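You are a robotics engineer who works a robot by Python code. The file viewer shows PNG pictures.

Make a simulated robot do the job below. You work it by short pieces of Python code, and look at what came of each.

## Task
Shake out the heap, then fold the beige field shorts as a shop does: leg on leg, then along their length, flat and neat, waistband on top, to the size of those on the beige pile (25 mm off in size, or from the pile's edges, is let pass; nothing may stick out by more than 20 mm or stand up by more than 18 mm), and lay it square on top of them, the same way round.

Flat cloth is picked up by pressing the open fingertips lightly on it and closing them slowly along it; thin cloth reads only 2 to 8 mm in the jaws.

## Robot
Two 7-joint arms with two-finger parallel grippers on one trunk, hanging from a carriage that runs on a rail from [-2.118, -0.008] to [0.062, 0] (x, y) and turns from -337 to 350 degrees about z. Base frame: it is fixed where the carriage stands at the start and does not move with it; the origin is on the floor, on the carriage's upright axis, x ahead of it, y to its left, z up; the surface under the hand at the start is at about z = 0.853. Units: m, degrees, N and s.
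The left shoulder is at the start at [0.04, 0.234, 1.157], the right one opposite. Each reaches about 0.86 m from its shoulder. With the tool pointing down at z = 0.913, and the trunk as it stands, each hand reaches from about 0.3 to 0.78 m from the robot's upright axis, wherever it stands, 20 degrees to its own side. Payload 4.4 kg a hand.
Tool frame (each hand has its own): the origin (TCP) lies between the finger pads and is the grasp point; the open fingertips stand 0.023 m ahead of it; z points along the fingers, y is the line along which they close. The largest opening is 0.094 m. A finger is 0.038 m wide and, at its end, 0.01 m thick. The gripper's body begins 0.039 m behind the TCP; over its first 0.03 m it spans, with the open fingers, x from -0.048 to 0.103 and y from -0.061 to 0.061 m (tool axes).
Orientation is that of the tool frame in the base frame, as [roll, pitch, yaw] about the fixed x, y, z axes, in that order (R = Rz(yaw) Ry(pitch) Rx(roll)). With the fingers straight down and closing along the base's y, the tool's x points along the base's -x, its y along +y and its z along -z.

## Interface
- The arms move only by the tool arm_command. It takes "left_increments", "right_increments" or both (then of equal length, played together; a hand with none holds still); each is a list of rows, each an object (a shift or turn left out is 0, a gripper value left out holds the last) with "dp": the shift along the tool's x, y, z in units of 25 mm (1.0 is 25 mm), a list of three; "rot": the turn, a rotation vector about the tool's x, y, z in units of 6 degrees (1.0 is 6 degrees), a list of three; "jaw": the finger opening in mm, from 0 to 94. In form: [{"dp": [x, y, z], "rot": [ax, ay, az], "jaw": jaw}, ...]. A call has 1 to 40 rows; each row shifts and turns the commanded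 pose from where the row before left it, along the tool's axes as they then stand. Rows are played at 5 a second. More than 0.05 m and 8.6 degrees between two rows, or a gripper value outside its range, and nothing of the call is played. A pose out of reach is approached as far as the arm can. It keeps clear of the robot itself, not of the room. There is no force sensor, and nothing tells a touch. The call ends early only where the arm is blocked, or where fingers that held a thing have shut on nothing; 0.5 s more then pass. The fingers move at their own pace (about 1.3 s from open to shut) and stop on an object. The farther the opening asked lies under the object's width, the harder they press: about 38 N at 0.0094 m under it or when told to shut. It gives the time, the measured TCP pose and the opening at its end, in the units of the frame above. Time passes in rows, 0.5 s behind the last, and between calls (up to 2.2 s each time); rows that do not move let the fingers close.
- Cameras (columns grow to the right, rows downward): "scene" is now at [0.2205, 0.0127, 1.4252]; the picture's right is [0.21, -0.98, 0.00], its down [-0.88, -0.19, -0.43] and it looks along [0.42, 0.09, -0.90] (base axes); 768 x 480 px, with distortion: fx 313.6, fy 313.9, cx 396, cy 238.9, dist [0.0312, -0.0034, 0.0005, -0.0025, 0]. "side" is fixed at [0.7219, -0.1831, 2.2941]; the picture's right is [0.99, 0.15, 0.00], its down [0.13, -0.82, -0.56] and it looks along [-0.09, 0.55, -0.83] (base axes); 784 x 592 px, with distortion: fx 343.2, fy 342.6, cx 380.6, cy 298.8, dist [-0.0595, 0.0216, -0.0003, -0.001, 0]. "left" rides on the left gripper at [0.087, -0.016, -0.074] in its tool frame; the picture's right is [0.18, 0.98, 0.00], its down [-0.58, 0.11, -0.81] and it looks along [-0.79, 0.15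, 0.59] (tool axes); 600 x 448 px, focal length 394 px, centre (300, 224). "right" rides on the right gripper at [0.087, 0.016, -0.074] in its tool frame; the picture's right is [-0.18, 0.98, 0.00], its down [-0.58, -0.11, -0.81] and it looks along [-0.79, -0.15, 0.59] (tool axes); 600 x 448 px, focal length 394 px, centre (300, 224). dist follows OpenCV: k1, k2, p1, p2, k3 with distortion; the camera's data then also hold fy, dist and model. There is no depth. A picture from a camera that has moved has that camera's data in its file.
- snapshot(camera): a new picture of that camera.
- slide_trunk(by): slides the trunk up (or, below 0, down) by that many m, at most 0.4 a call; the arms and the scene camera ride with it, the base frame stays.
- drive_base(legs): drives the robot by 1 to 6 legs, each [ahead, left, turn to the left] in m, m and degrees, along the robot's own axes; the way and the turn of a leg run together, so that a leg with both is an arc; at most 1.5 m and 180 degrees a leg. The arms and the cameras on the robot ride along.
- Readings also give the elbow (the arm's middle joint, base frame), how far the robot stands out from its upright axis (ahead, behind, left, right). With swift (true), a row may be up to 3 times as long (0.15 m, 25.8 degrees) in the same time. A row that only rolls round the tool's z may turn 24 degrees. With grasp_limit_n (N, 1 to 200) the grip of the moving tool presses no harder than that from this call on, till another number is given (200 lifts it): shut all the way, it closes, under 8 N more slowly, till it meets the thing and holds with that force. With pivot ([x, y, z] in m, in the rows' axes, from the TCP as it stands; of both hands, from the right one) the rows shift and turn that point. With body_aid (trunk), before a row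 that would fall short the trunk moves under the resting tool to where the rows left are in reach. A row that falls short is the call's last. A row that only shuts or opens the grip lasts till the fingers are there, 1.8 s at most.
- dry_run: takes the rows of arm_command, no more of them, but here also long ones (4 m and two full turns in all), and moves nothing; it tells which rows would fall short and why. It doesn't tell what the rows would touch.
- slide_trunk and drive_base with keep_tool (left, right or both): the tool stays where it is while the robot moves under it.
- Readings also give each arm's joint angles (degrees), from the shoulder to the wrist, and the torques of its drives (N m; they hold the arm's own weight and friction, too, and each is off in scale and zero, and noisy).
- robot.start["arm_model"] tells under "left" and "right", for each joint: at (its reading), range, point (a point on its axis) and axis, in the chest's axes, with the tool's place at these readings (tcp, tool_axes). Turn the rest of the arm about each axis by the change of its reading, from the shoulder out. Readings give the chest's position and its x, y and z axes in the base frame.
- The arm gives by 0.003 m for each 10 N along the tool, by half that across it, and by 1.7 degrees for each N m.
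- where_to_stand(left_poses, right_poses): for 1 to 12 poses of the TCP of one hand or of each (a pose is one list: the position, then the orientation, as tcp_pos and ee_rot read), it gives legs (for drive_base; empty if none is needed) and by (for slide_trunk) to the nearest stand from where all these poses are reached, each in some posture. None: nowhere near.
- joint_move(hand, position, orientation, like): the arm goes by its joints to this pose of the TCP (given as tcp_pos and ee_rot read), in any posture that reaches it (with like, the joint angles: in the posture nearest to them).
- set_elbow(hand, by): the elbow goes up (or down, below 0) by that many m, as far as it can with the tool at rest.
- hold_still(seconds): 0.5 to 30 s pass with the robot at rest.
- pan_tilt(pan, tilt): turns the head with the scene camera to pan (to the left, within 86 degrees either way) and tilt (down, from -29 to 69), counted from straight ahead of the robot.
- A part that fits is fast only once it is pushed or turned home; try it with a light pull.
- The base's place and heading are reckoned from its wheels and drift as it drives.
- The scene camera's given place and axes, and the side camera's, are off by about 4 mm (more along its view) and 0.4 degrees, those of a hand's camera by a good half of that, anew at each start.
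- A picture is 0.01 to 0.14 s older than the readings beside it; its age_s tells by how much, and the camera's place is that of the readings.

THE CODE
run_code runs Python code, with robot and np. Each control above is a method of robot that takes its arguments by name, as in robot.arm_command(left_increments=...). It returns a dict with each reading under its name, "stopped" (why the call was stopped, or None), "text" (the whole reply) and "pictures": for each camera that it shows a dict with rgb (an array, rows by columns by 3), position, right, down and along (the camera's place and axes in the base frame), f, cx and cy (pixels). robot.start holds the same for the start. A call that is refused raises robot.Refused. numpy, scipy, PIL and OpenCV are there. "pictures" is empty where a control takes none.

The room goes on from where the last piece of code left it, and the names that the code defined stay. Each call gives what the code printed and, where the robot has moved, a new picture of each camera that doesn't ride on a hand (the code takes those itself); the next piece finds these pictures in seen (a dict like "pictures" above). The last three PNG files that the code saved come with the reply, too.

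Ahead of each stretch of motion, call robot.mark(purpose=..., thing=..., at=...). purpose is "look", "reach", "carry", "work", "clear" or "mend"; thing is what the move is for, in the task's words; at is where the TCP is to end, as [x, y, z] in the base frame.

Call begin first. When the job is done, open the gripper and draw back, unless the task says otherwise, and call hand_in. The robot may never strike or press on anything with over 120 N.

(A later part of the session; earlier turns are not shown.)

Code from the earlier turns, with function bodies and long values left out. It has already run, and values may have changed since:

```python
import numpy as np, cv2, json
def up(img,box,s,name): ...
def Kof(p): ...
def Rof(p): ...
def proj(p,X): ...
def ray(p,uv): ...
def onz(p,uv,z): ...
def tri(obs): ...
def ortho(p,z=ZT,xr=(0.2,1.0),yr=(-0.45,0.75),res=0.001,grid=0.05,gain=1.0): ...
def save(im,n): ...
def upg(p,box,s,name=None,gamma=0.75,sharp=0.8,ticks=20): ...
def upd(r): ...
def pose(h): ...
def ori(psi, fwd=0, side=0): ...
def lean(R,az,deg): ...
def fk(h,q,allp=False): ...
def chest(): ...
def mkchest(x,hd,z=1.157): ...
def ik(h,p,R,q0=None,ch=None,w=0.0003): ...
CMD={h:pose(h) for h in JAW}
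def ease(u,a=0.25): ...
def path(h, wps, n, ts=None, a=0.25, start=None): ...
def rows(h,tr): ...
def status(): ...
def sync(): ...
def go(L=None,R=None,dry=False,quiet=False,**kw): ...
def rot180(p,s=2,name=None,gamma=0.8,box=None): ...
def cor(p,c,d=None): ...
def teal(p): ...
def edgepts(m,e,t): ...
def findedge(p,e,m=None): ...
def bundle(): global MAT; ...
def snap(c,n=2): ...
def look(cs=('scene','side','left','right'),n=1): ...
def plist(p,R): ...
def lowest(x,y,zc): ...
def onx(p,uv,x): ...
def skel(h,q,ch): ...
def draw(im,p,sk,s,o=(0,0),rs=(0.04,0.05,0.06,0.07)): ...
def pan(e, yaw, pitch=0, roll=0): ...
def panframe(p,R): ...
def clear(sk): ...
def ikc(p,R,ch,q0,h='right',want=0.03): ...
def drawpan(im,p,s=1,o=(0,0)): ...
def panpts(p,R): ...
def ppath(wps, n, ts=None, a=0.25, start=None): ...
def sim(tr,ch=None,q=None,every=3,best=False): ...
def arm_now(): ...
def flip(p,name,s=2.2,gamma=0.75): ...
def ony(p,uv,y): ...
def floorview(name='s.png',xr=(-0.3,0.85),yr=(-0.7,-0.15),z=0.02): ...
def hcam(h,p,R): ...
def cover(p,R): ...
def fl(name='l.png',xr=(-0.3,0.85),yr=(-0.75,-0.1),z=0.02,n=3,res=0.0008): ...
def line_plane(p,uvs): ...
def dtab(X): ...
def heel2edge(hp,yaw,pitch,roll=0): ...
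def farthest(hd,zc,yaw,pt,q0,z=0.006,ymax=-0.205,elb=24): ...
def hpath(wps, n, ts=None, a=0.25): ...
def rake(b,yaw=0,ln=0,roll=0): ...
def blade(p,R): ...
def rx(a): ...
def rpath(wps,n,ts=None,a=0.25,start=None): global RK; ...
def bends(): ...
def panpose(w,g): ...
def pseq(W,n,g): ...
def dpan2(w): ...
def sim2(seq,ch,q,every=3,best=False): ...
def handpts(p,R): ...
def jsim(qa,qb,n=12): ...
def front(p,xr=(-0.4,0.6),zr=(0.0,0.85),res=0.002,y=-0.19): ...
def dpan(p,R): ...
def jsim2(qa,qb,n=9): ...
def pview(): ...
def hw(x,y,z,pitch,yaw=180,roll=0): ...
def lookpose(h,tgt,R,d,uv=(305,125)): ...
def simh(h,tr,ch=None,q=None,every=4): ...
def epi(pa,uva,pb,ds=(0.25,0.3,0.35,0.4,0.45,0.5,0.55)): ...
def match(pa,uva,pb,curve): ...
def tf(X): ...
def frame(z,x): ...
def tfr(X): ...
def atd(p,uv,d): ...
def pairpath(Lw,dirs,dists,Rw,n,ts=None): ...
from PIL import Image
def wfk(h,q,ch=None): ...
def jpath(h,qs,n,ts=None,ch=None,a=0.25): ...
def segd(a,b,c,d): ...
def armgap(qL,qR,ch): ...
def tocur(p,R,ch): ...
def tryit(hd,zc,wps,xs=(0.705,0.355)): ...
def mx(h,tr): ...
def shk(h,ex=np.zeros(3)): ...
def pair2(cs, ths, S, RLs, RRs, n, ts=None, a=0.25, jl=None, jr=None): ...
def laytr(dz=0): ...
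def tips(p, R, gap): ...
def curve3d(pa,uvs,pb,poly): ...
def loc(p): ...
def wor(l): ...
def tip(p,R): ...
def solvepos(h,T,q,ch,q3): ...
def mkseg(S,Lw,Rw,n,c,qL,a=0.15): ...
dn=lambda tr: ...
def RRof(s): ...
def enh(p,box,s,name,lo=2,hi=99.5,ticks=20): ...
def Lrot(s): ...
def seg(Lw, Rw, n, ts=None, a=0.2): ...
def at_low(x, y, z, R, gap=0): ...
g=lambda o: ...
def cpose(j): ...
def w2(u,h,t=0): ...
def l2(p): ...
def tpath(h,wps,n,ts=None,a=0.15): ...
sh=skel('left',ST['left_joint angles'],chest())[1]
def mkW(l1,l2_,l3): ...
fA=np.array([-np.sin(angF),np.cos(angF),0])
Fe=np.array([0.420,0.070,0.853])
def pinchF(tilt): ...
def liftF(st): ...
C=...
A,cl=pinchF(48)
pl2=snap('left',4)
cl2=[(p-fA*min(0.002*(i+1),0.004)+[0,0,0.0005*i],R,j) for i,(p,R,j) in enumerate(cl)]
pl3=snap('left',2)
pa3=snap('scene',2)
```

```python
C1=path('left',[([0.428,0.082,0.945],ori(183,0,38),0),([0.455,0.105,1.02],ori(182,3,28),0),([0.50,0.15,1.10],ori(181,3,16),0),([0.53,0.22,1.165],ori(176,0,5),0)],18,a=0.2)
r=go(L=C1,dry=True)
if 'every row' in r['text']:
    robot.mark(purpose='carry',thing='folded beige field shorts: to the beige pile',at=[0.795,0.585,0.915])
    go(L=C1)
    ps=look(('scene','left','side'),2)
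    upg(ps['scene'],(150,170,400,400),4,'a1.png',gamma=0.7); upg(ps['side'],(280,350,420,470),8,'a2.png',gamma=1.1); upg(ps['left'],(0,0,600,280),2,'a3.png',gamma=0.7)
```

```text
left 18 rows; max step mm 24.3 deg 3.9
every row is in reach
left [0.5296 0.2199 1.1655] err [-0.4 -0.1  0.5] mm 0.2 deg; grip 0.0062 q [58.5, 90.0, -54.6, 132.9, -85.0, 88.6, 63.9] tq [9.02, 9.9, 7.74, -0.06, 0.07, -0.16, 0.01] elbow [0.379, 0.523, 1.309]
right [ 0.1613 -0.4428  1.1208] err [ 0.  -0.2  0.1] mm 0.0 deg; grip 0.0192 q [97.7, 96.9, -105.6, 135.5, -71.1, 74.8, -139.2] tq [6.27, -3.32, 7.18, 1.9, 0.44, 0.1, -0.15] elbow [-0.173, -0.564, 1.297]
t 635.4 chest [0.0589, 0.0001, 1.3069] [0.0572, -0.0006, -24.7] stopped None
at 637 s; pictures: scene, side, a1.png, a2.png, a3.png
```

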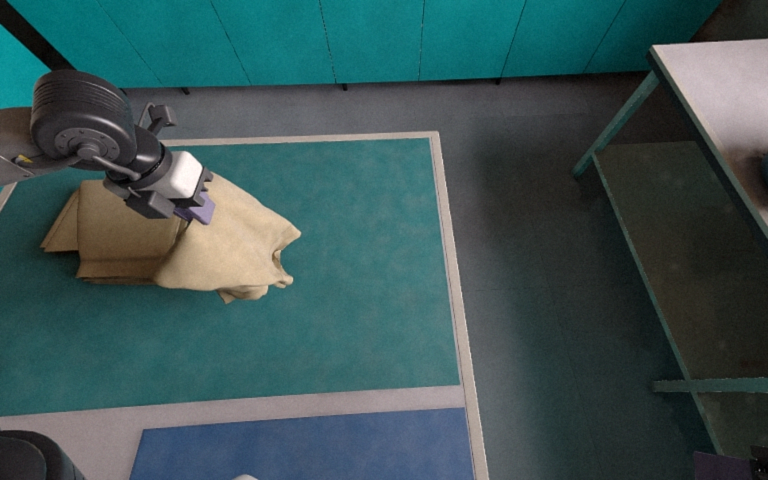

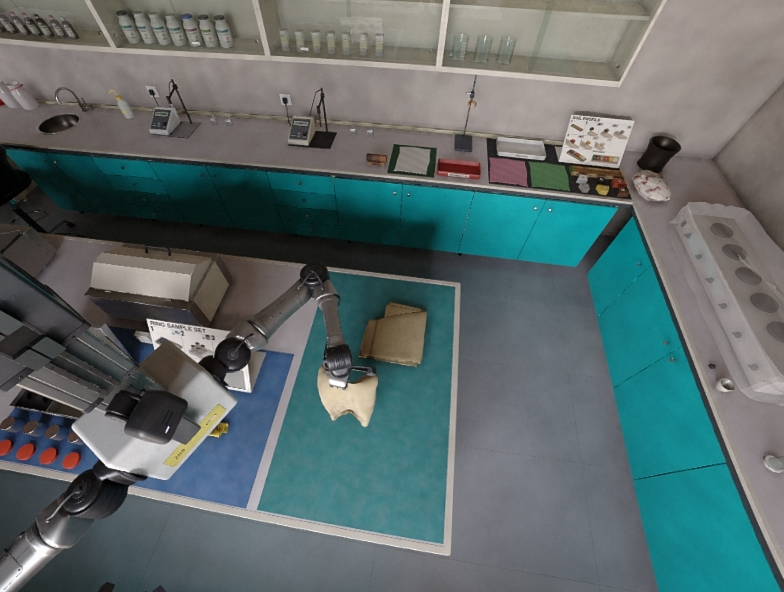

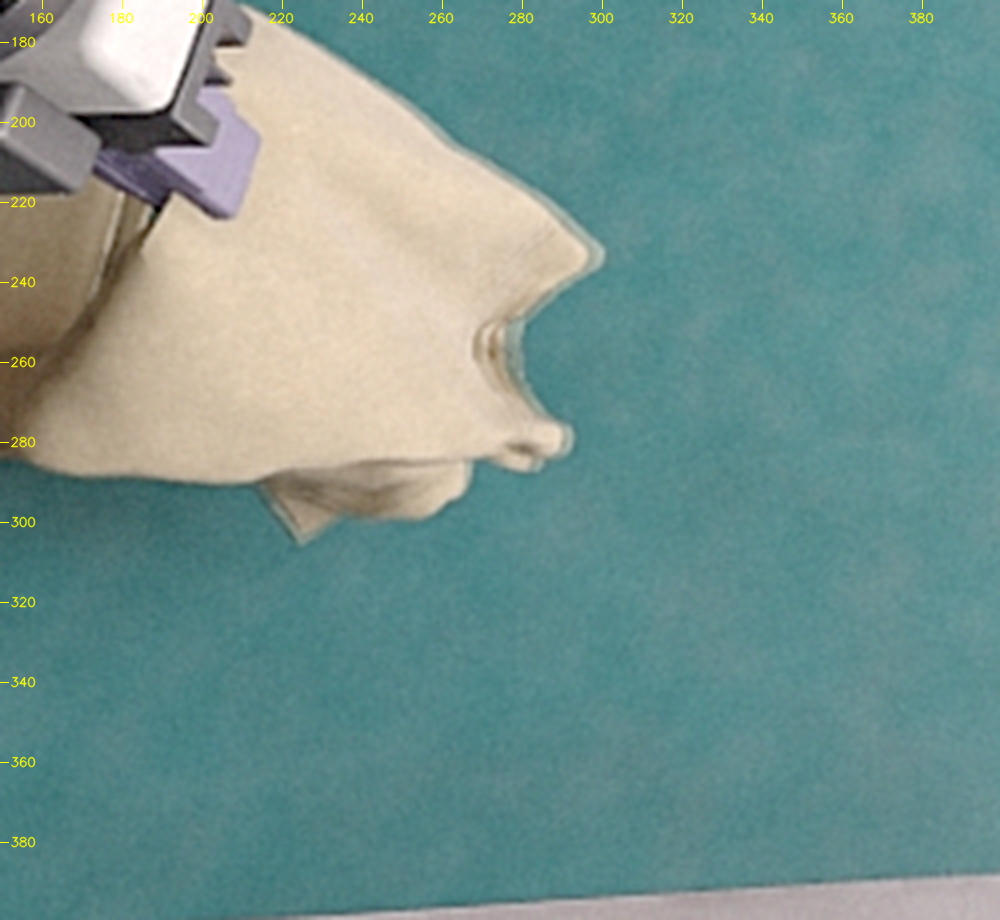

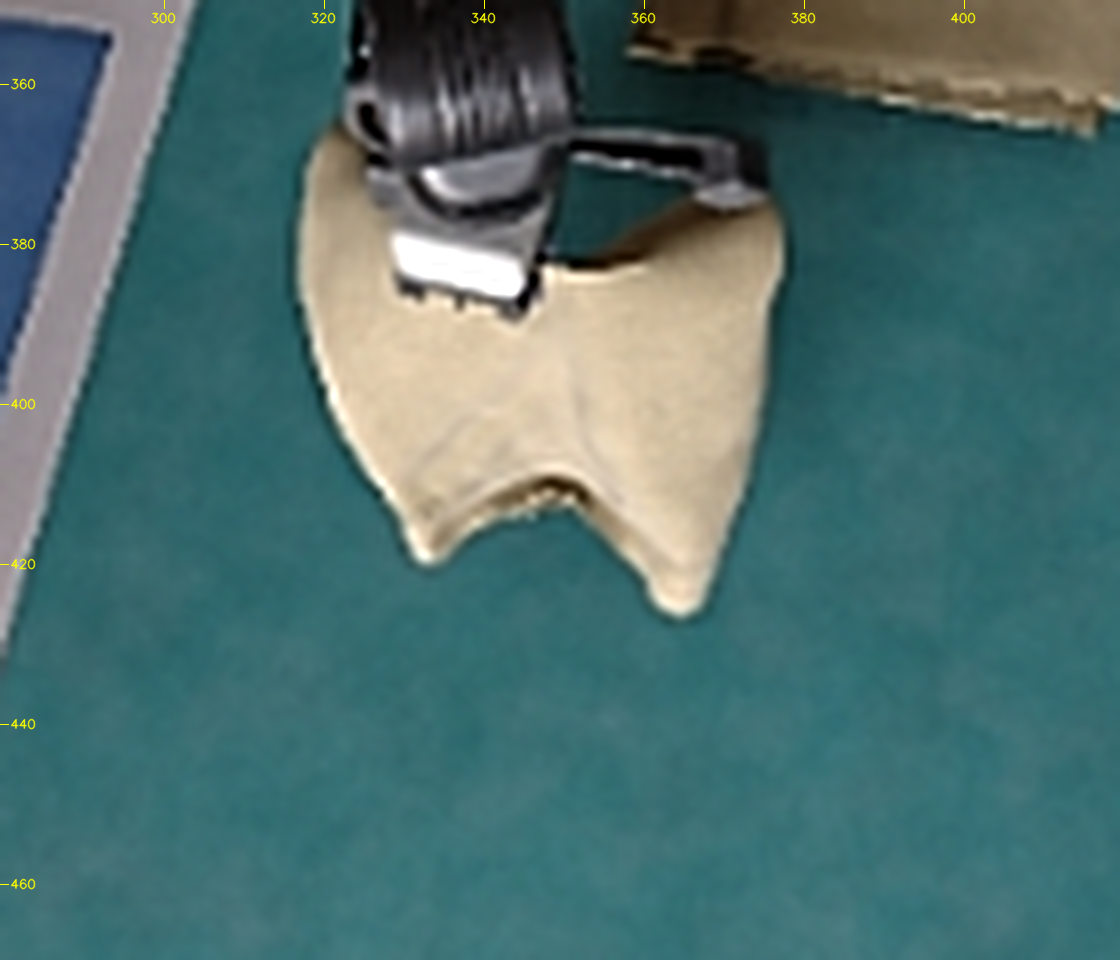

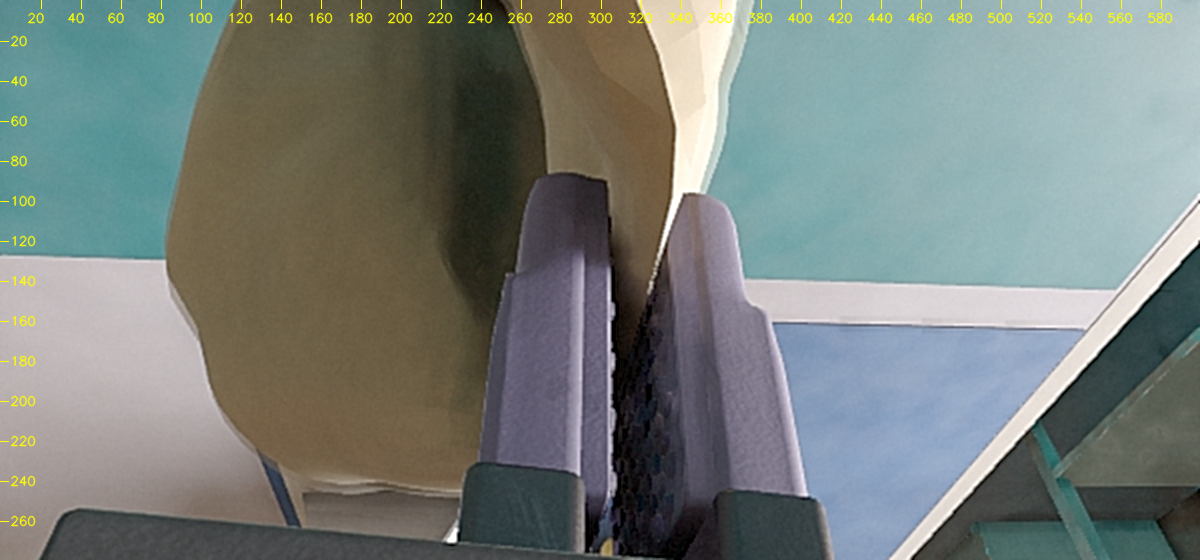

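```python
YG=0.589
C2=path('left',[([0.53,0.36,1.225],ori(140,0,0),0),([0.50,0.50,1.25],ori(106,0,0),0),([0.465,YG,1.25],ori(90,0,0),0)],20,a=0.25)
def layP(dz,st=None):
    Wp=[([0.485,YG,1.125+dz],ori(90,0,0),0),([0.55,YG,1.072+dz],ori(90,0,10),0),([0.625,YG,1.008+dz],ori(90,0,18),0),([0.70,YG,0.958+dz],ori(90,0,12),0),([0.76,YG,0.936+dz],ori(90,0,-3),0)]
    return path('left',Wp,26,start=st,a=0.15)
print(ori(90,0,18).as_matrix().round(2))
DZ2=0.095
D=layP(DZ2,C2[-1]); E=path('left',[([0.785,YG,0.928+DZ2],ori(90,0,-12),0),([0.82,YG,0.915+DZ2],ori(90,0,-32),20)],4,start=D[-1])
r=go(L=C2[1::2]+D+E,dry=True)
simh('left',C2+D+E,every=5)
```

```text
[[-0.   -0.95 -0.31]
 [-1.    0.    0.  ]
 [ 0.    0.31 -0.95]]
left 40 rows; max step mm 57.1 deg 11.6
every row is in reach
l 0 [0.53 0.22 1.17] [ 59  90 -55 133 -85  88  63] err 0 0.0 elb [0.38 0.52 1.31]
l 5 [0.53 0.3  1.2 ] [ 62 102 -55 129 -79  91  30] err 0 0.0 elb [0.32 0.55 1.35]
l 10 [0.52 0.41 1.24] [ 71 114 -62 120 -78  96 -19] err 0 0.0 elb [0.24 0.56 1.36]
l 15 [0.49 0.54 1.25] [ 81 124 -69 108 -81 100 -70] err 0 0.0 elb [0.17 0.57 1.35]
l 20 [0.47 0.59 1.25] [ 83 127 -72 102 -83 102 -88] err 0 0.0 elb [0.15 0.57 1.34]
l 25 [0.51 0.59 1.2 ] [ 75 120 -77  96 -83  94 -88] err 0 0.0 elb [0.2  0.57 1.35]
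l 30 [0.58 0.59 1.14] [ 68 105 -78  79 -83  96 -90] err 0 0.0 elb [0.3  0.56 1.34]
l 35 [0.65 0.59 1.08] [ 65  89 -78  58 -85  95 -97] err 0 0.0 elb [0.38 0.52 1.3 ]
l 40 [0.72 0.59 1.04] [  65   77  -77   38  -86   85 -105] err 0 0.0 elb [0.44 0.48 1.26]
l 45 [0.76 0.59 1.03] [  65   73  -76   31  -84   76 -109] err 0 0.0 elb [0.46 0.46 1.25]
l 49 [0.82 0.59 1.01] [  54   74  -71   35  -69   43 -114] err 0 0.0 elb [0.44 0.47 1.24]
at 637 s; pictures: scene, side
```

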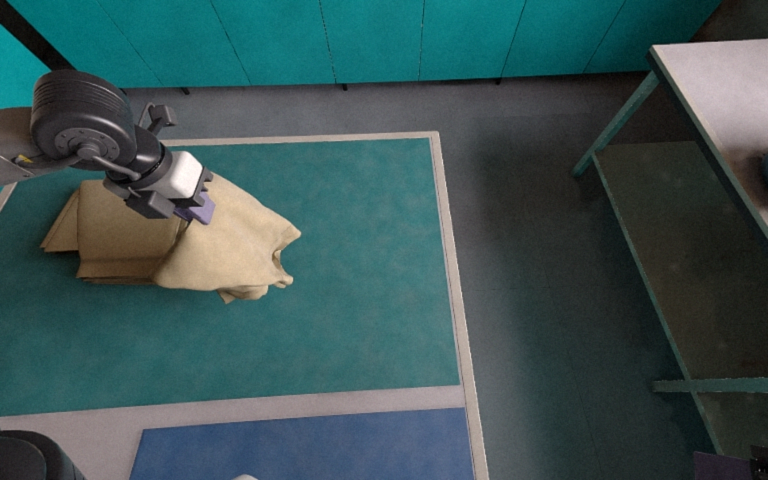

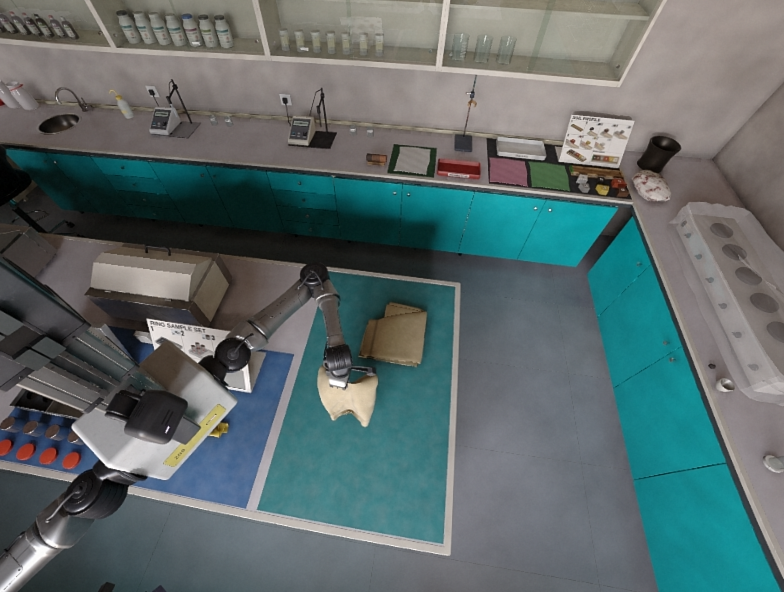

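```python
print(mx('left',C2))
go(L=C2)
c_=CMD['left']
upd(robot.slide_trunk(by=-DZ2)); sync(); status()
upd(robot.pan_tilt(pan=52,tilt=52))
ps=look(('scene','left','side'),1)
upg(ps['side'],(300,280,440,400),8,'a2.png',gamma=1.0); upg(ps['left'],(0,0,600,280),2,'a3.png',gamma=0.7)
```

```text
(np.float64(28.761220703185923), np.float64(5.785556195685521))
left [0.4647 0.5886 1.2507] err [-0.3 -0.4  0.7] mm 0.2 deg; grip 0.0055 q [76.3, 128.6, -70.2, 102.6, -79.7, 96.7, -89.1] tq [-3.94, 6.71, 9.22, -0.8, 0.07, -0.11, 0.05] elbow [0.141, 0.563, 1.368]
right [ 0.1613 -0.4428  1.1209] err [ 0.  -0.2  0.2] mm 0.0 deg; grip 0.0192 q [97.6, 96.8, -105.8, 135.5, -71.2, 74.6, -139.2] tq [5.91, -3.26, 6.93, 2.03, 0.29, 0.05, -0.21] elbow [-0.173, -0.564, 1.298]
t 641.2 chest [0.0589, 0.0001, 1.3082] [0.0572, -0.0006, -24.6] stopped None
left [0.464  0.5891 1.1561] err [0. 0. 0.] mm 0.0 deg; grip 0.0055 q [76.0, 128.7, -70.2, 102.6, -79.6, 96.5, -89.1] tq [-3.02, 6.46, 8.89, -0.82, 0.09, -0.2, -0.02] elbow [0.141, 0.563, 1.275]
right [ 0.1614 -0.4424  1.0263] err [0. 0. 0.] mm 0.0 deg; grip 0.0192 q [99.1, 96.8, -107.1, 135.5, -71.3, 74.7, -139.1] tq [6.18, -3.39, 6.87, 2.19, 0.3, 0.06, -0.15] elbow [-0.173, -0.564, 1.202]
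t 643.4 chest [0.0589, 0.0001, 1.2137] [0.0572, -0.0006, -24.6] stopped None
at 645 s; pictures: scene, side, a2.png, a3.png
```

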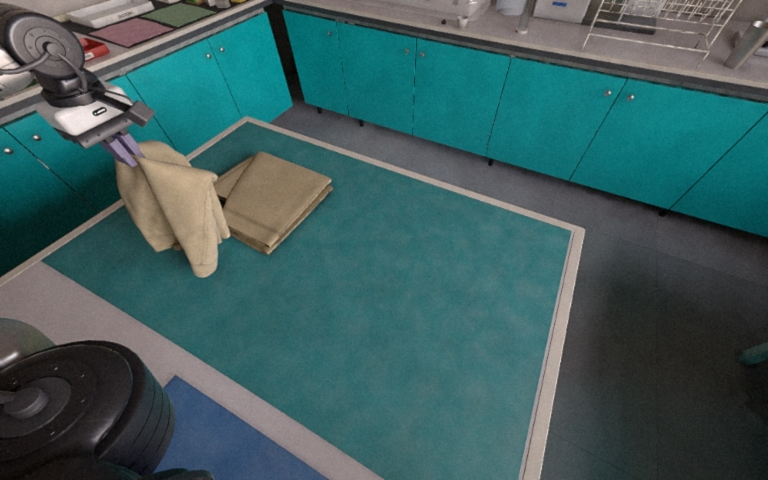

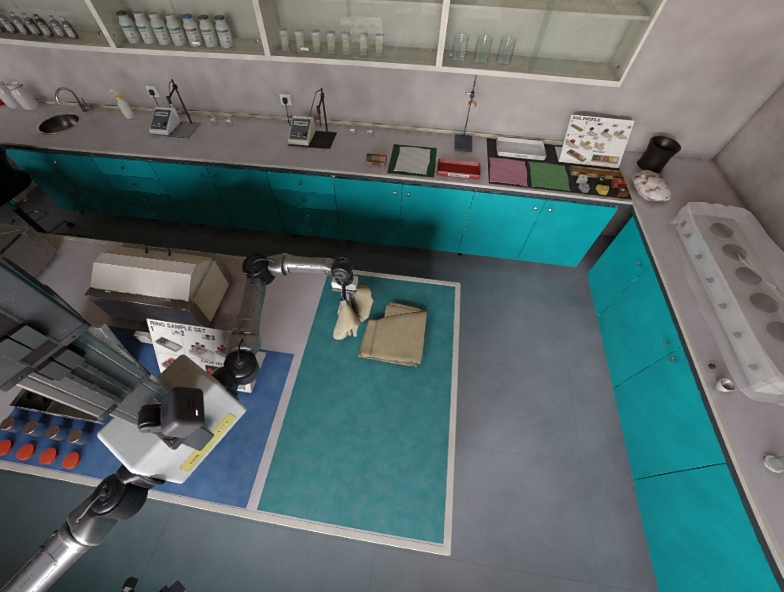

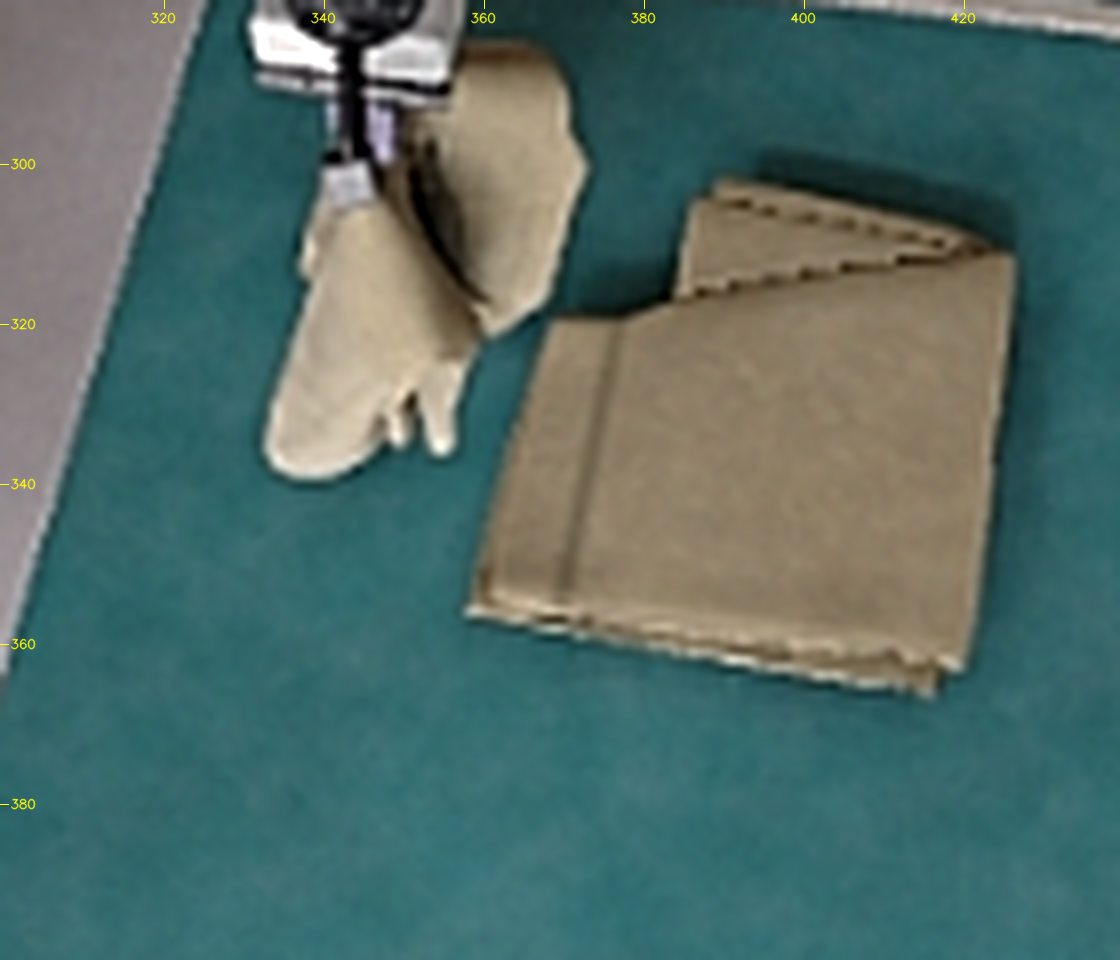

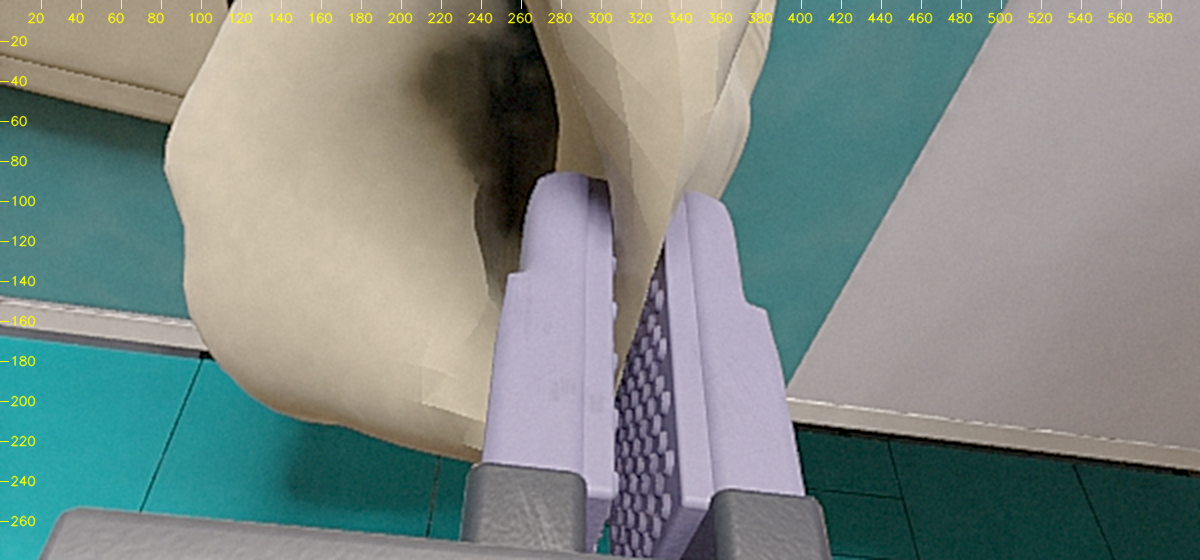

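```python
D1=path('left',[([0.485,YG,1.122],ori(90,0,2),0),([0.55,YG,1.07],ori(90,0,14),0),([0.635,YG,1.005],ori(90,0,24),0)],13,a=0.15)
robot.mark(purpose='carry',thing='folded beige field shorts: lay on the beige pile',at=[0.78,YG,0.928])
go(L=D1)
ps=look(('scene','left','side'),2)
upg(ps['scene'],(120,110,360,300),5,'a1.png',gamma=0.8); upg(ps['side'],(320,280,440,390),9,'a2.png',gamma=1.0); upg(ps['left'],(0,0,600,280),2,'a3.png',gamma=0.7)
```

```text
left [0.6349 0.5886 1.0047] err [-0.1 -0.4 -0.3] mm 0.2 deg; grip 0.0053 q [65.0, 88.6, -75.8, 57.4, -87.6, 104.6, -97.2] tq [9.13, 12.23, 5.7, 0.13, 0.22, 0.3, 0.13] elbow [0.386, 0.519, 1.203]
right [ 0.1614 -0.4426  1.0257] err [ 0.  -0.2 -0.6] mm 0.0 deg; grip 0.0192 q [99.1, 96.9, -107.0, 135.5, -71.2, 74.9, -139.2] tq [6.17, -3.23, 7.04, 2.1, 0.41, 0.06, -0.17] elbow [-0.173, -0.564, 1.201]
t 648.3 chest [0.0589, 0.0002, 1.2126] [0.0572, -0.0006, -24.6] stopped None
at 648 s; pictures: scene, side, a1.png, a2.png, a3.png
```

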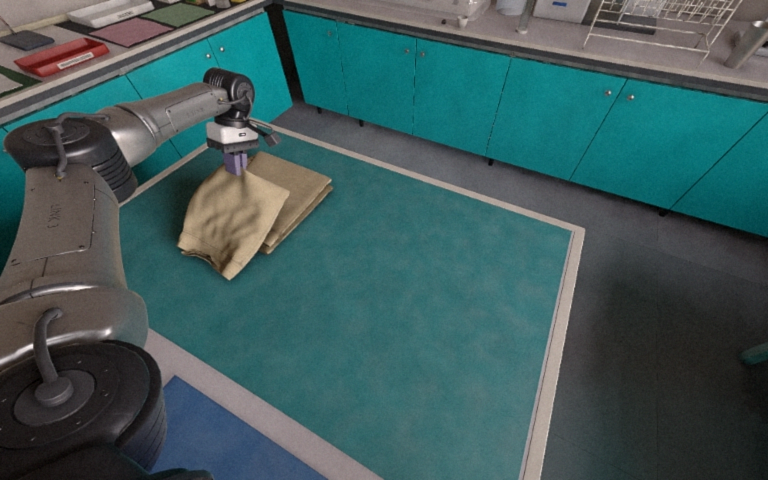

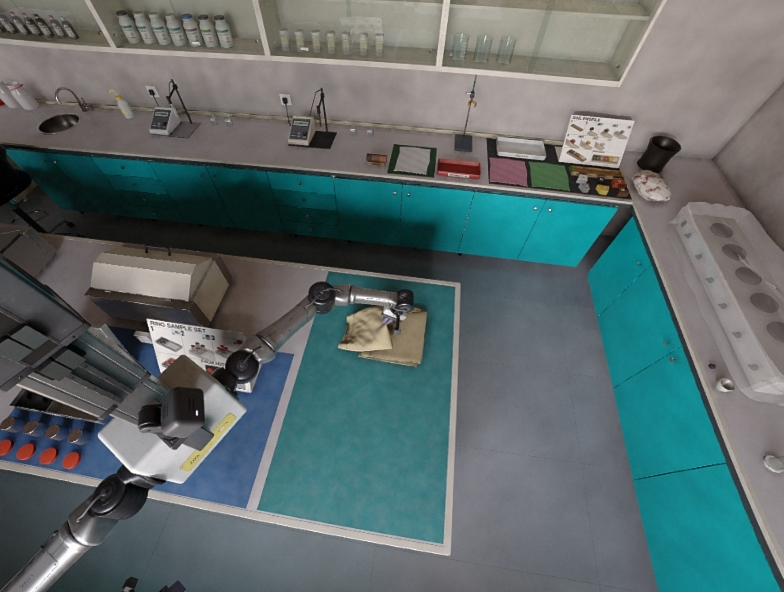

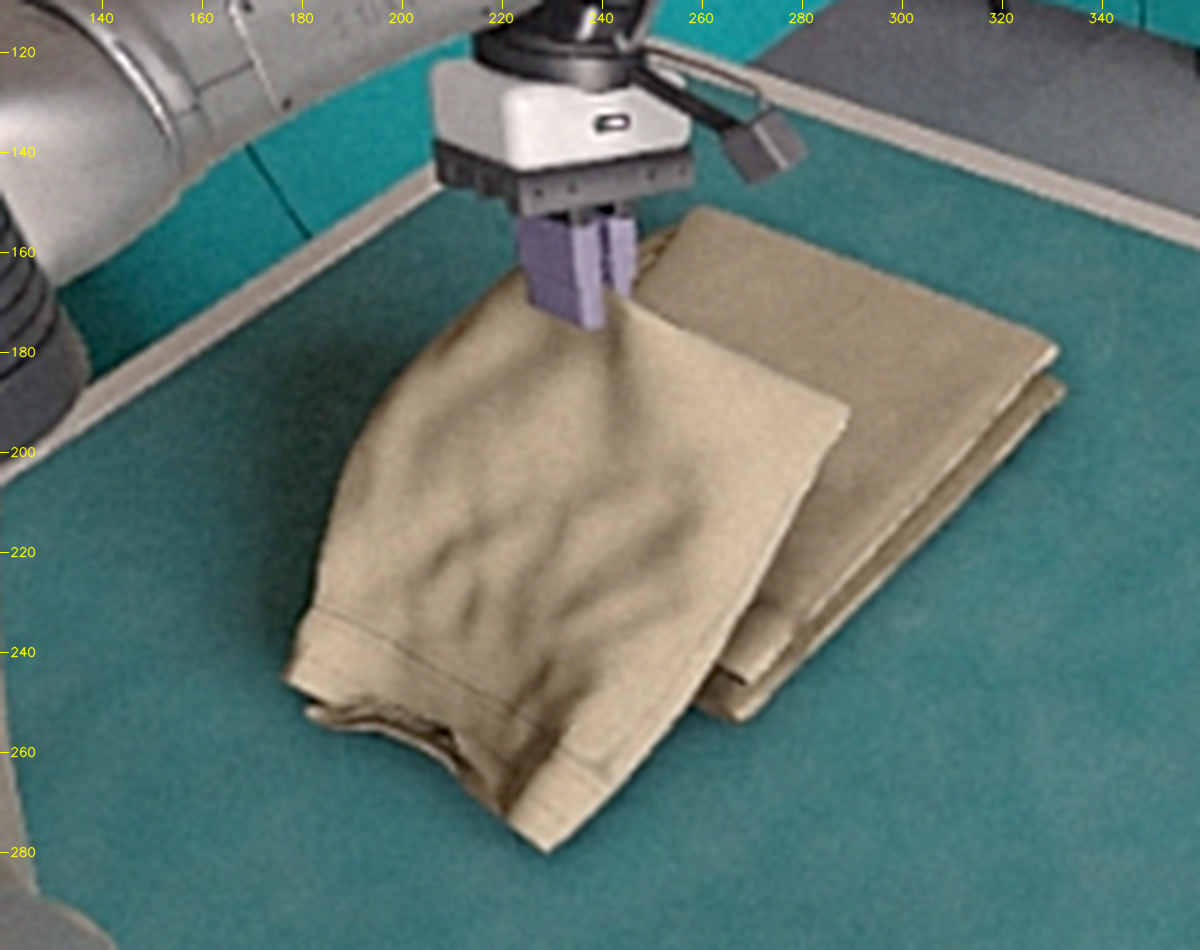

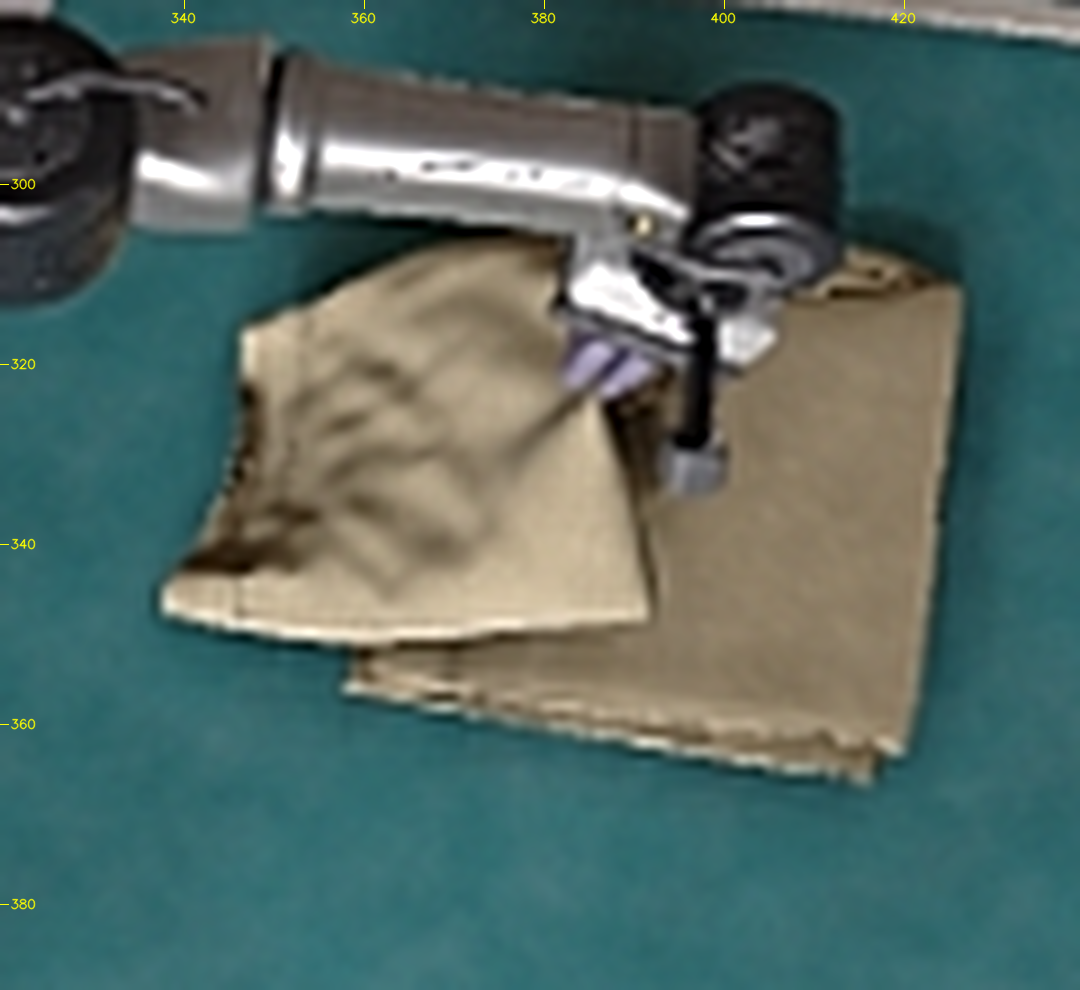

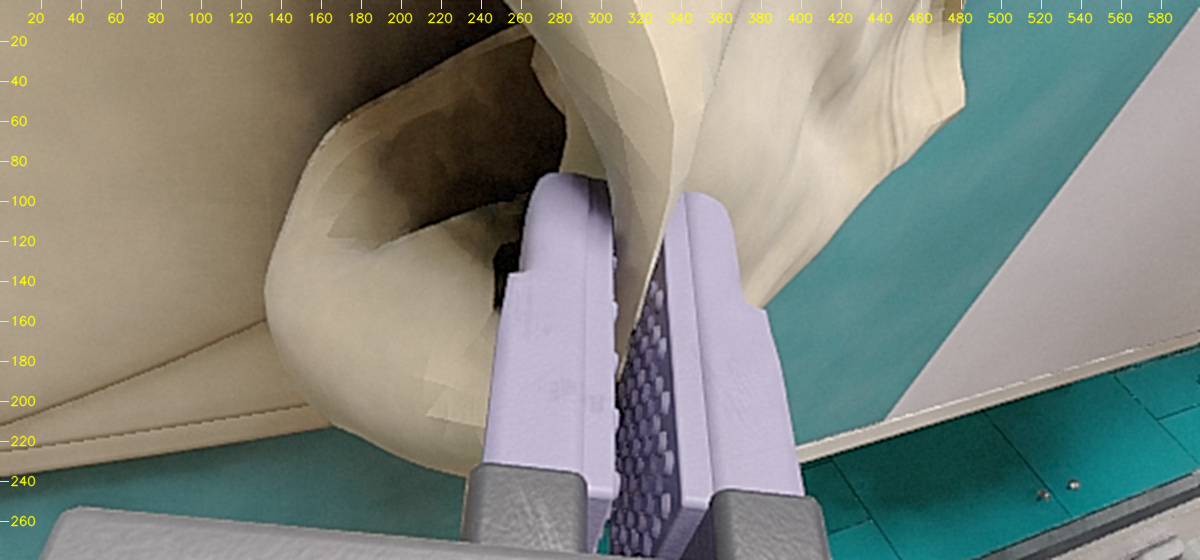

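```python
status()
import inspect
```

```text
left [0.6349 0.5886 1.0047] err [-0.1 -0.4 -0.3] mm 0.2 deg; grip 0.0053 q [65.0, 88.6, -75.8, 57.4, -87.6, 104.6, -97.2] tq [9.13, 12.23, 5.7, 0.13, 0.22, 0.3, 0.13] elbow [0.386, 0.519, 1.203]
right [ 0.1614 -0.4426  1.0257] err [ 0.  -0.2 -0.6] mm 0.0 deg; grip 0.0192 q [99.1, 96.9, -107.0, 135.5, -71.2, 74.9, -139.2] tq [6.17, -3.23, 7.04, 2.1, 0.41, 0.06, -0.17] elbow [-0.173, -0.564, 1.201]
t 648.3 chest [0.0589, 0.0002, 1.2126] [0.0572, -0.0006, -24.6] stopped None
at 648 s; pictures: none, as the robot has not moved
```

```python
P=look(('scene','side','left'),2)
Image.fromarray(P['scene']['rgb']).resize((1536,960),Image.LANCZOS).save('s.png') if 'Image' in globals() else save(cv2.resize(P['scene']['rgb'],None,fx=2,fy=2,interpolation=cv2.INTER_LANCZOS4),'s.png')
uv=proj(P['side'],np.array([[0.63,0.6,0.9]]))[0]; print(uv)
x,y=int(uv[0]),int(uv[1])
upg(P['side'],(x-80,y-70,x+80,y+70),6,'d.png')
upg(P['left'],(0,0,600,448),2,'l.png',ticks=50)
```

```text
[386.15471882 327.18437738]
at 648 s; pictures: s.png, d.png, l.png
```

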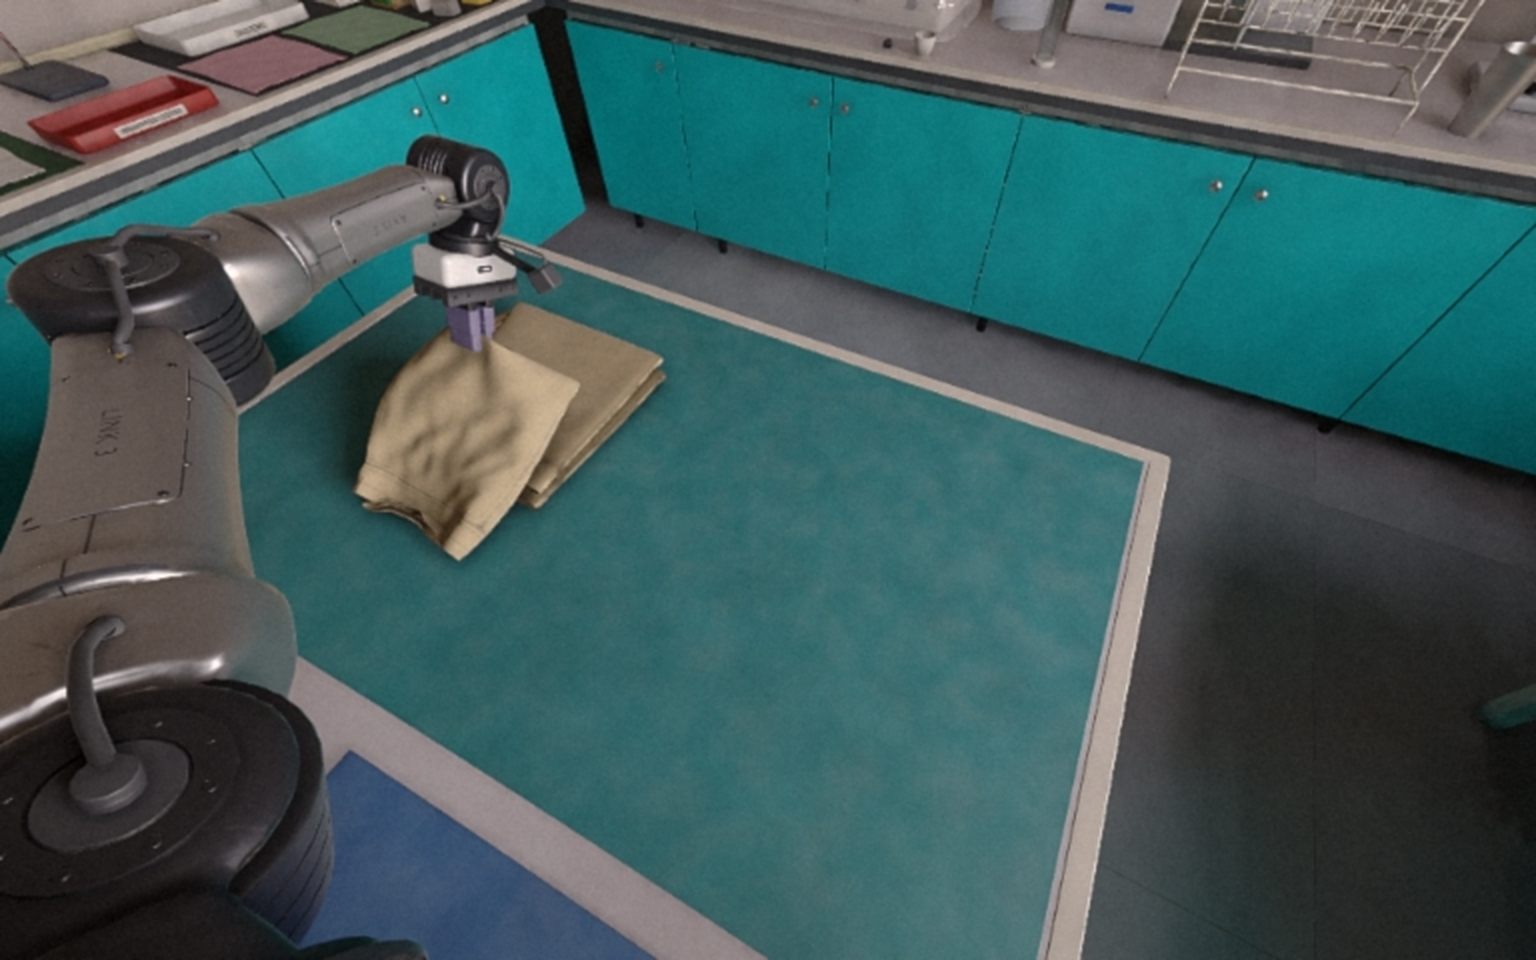

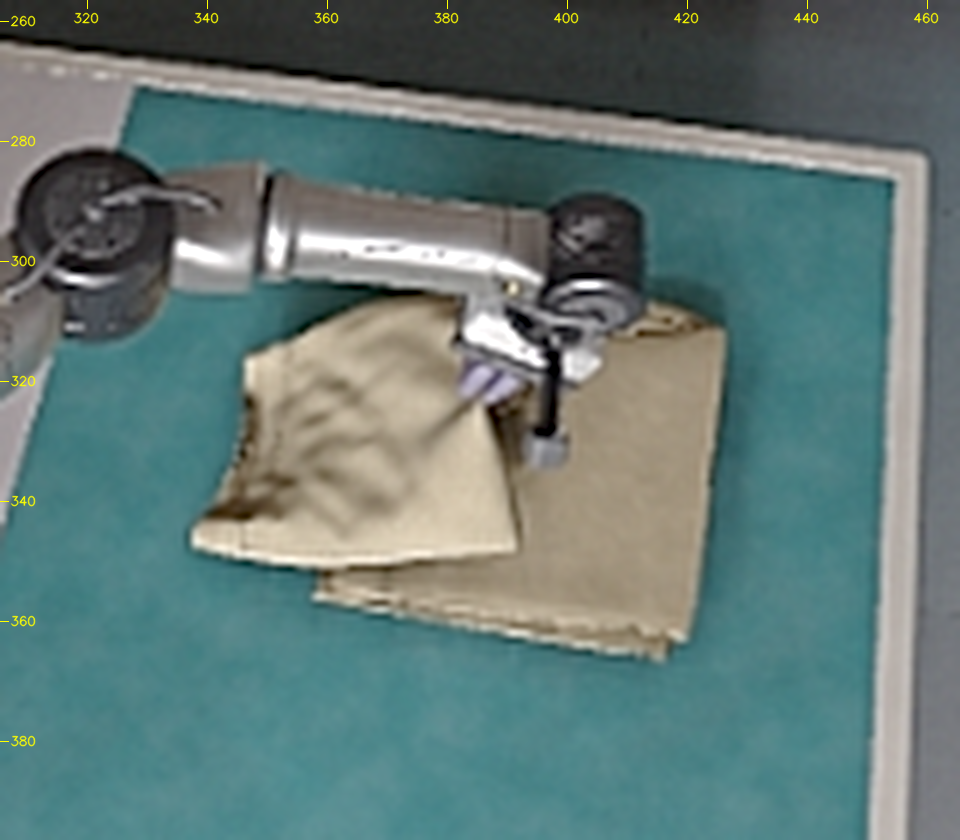

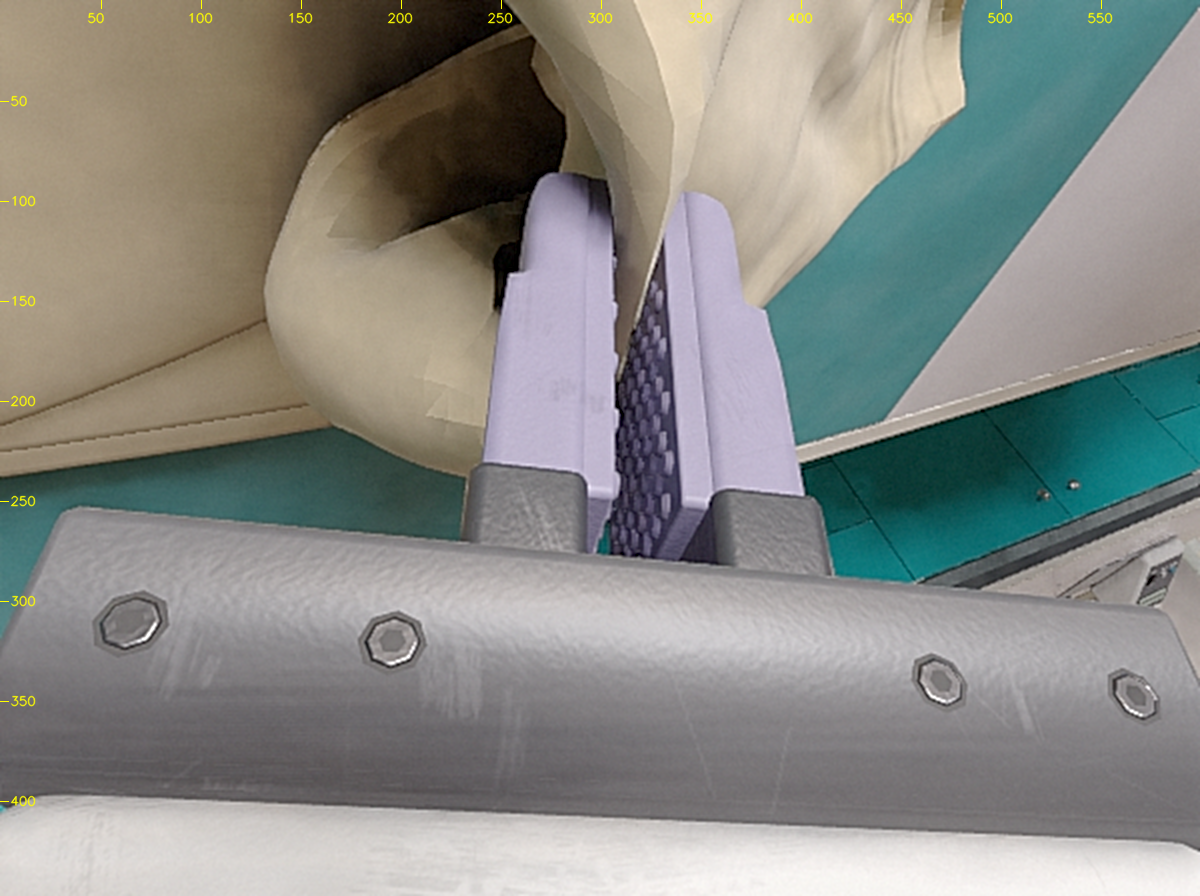

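```python
pl=P['left']
print(np.round(pl['position'],3), np.round(pl['right'],2), np.round(pl['down'],2), np.round(pl['along'],2))
for uv in [(235,236),(190,225),(150,203),(133,150),(140,110),(160,65),(210,35),(262,14),(190,122),(250,100),(280,70),(0,212),(130,160),(0,238),(150,214)]:
    print(uv,[np.round(onz(pl,uv,z)[0] if np.ndim(onz(pl,uv,z))>1 else onz(pl,uv,z),3).tolist() for z in (0.883,0.91,0.94)])
upg(P['scene'],(160,110,350,300),5,'s.png')
upg(pl,(100,0,330,250),4,'l.png',gamma=0.55)
```

```text
[0.68  0.504 1.064] [-0.9  -0.18  0.4 ] [0.23 0.58 0.78] [-0.37  0.8  -0.48]
(235, 236) [[0.604, 0.797, 0.883], [0.616, 0.753, 0.91], [0.628, 0.705, 0.94]]
(190, 225) [[0.643, 0.765, 0.883], [0.648, 0.726, 0.91], [0.654, 0.683, 0.94]]
(150, 203) [[0.668, 0.728, 0.883], [0.67, 0.695, 0.91], [0.672, 0.658, 0.94]]
(133, 150) [[0.672, 0.678, 0.883], [0.673, 0.652, 0.91], [0.674, 0.623, 0.94]]
(140, 110) [[0.664, 0.65, 0.883], [0.666, 0.629, 0.91], [0.669, 0.604, 0.94]]
(160, 65) [[0.651, 0.625, 0.883], [0.656, 0.607, 0.91], [0.66, 0.587, 0.94]]
(210, 35) [[0.626, 0.611, 0.883], [0.634, 0.595, 0.91], [0.643, 0.578, 0.94]]
(262, 14) [[0.6, 0.602, 0.883], [0.612, 0.587, 0.91], [0.625, 0.571, 0.94]]
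(190, 122) [[0.638, 0.663, 0.883], [0.644, 0.639, 0.91], [0.651, 0.613, 0.94]]
(250, 100) [[0.602, 0.653, 0.883], [0.614, 0.631, 0.91], [0.627, 0.606, 0.94]]
(280, 70) [[0.586, 0.634, 0.883], [0.6, 0.615, 0.91], [0.615, 0.593, 0.94]]
(0, 212) [[0.748, 0.709, 0.883], [0.738, 0.678, 0.91], [0.726, 0.644, 0.94]]
(130, 160) [[0.674, 0.685, 0.883], [0.675, 0.658, 0.91], [0.676, 0.628, 0.94]]
(0, 238) [[0.756, 0.732, 0.883], [0.745, 0.698, 0.91], [0.732, 0.66, 0.94]]
(150, 214) [[0.67, 0.74, 0.883], [0.671, 0.705, 0.91], [0.673, 0.666, 0.94]]
at 648 s; pictures: s.png, l.png
```

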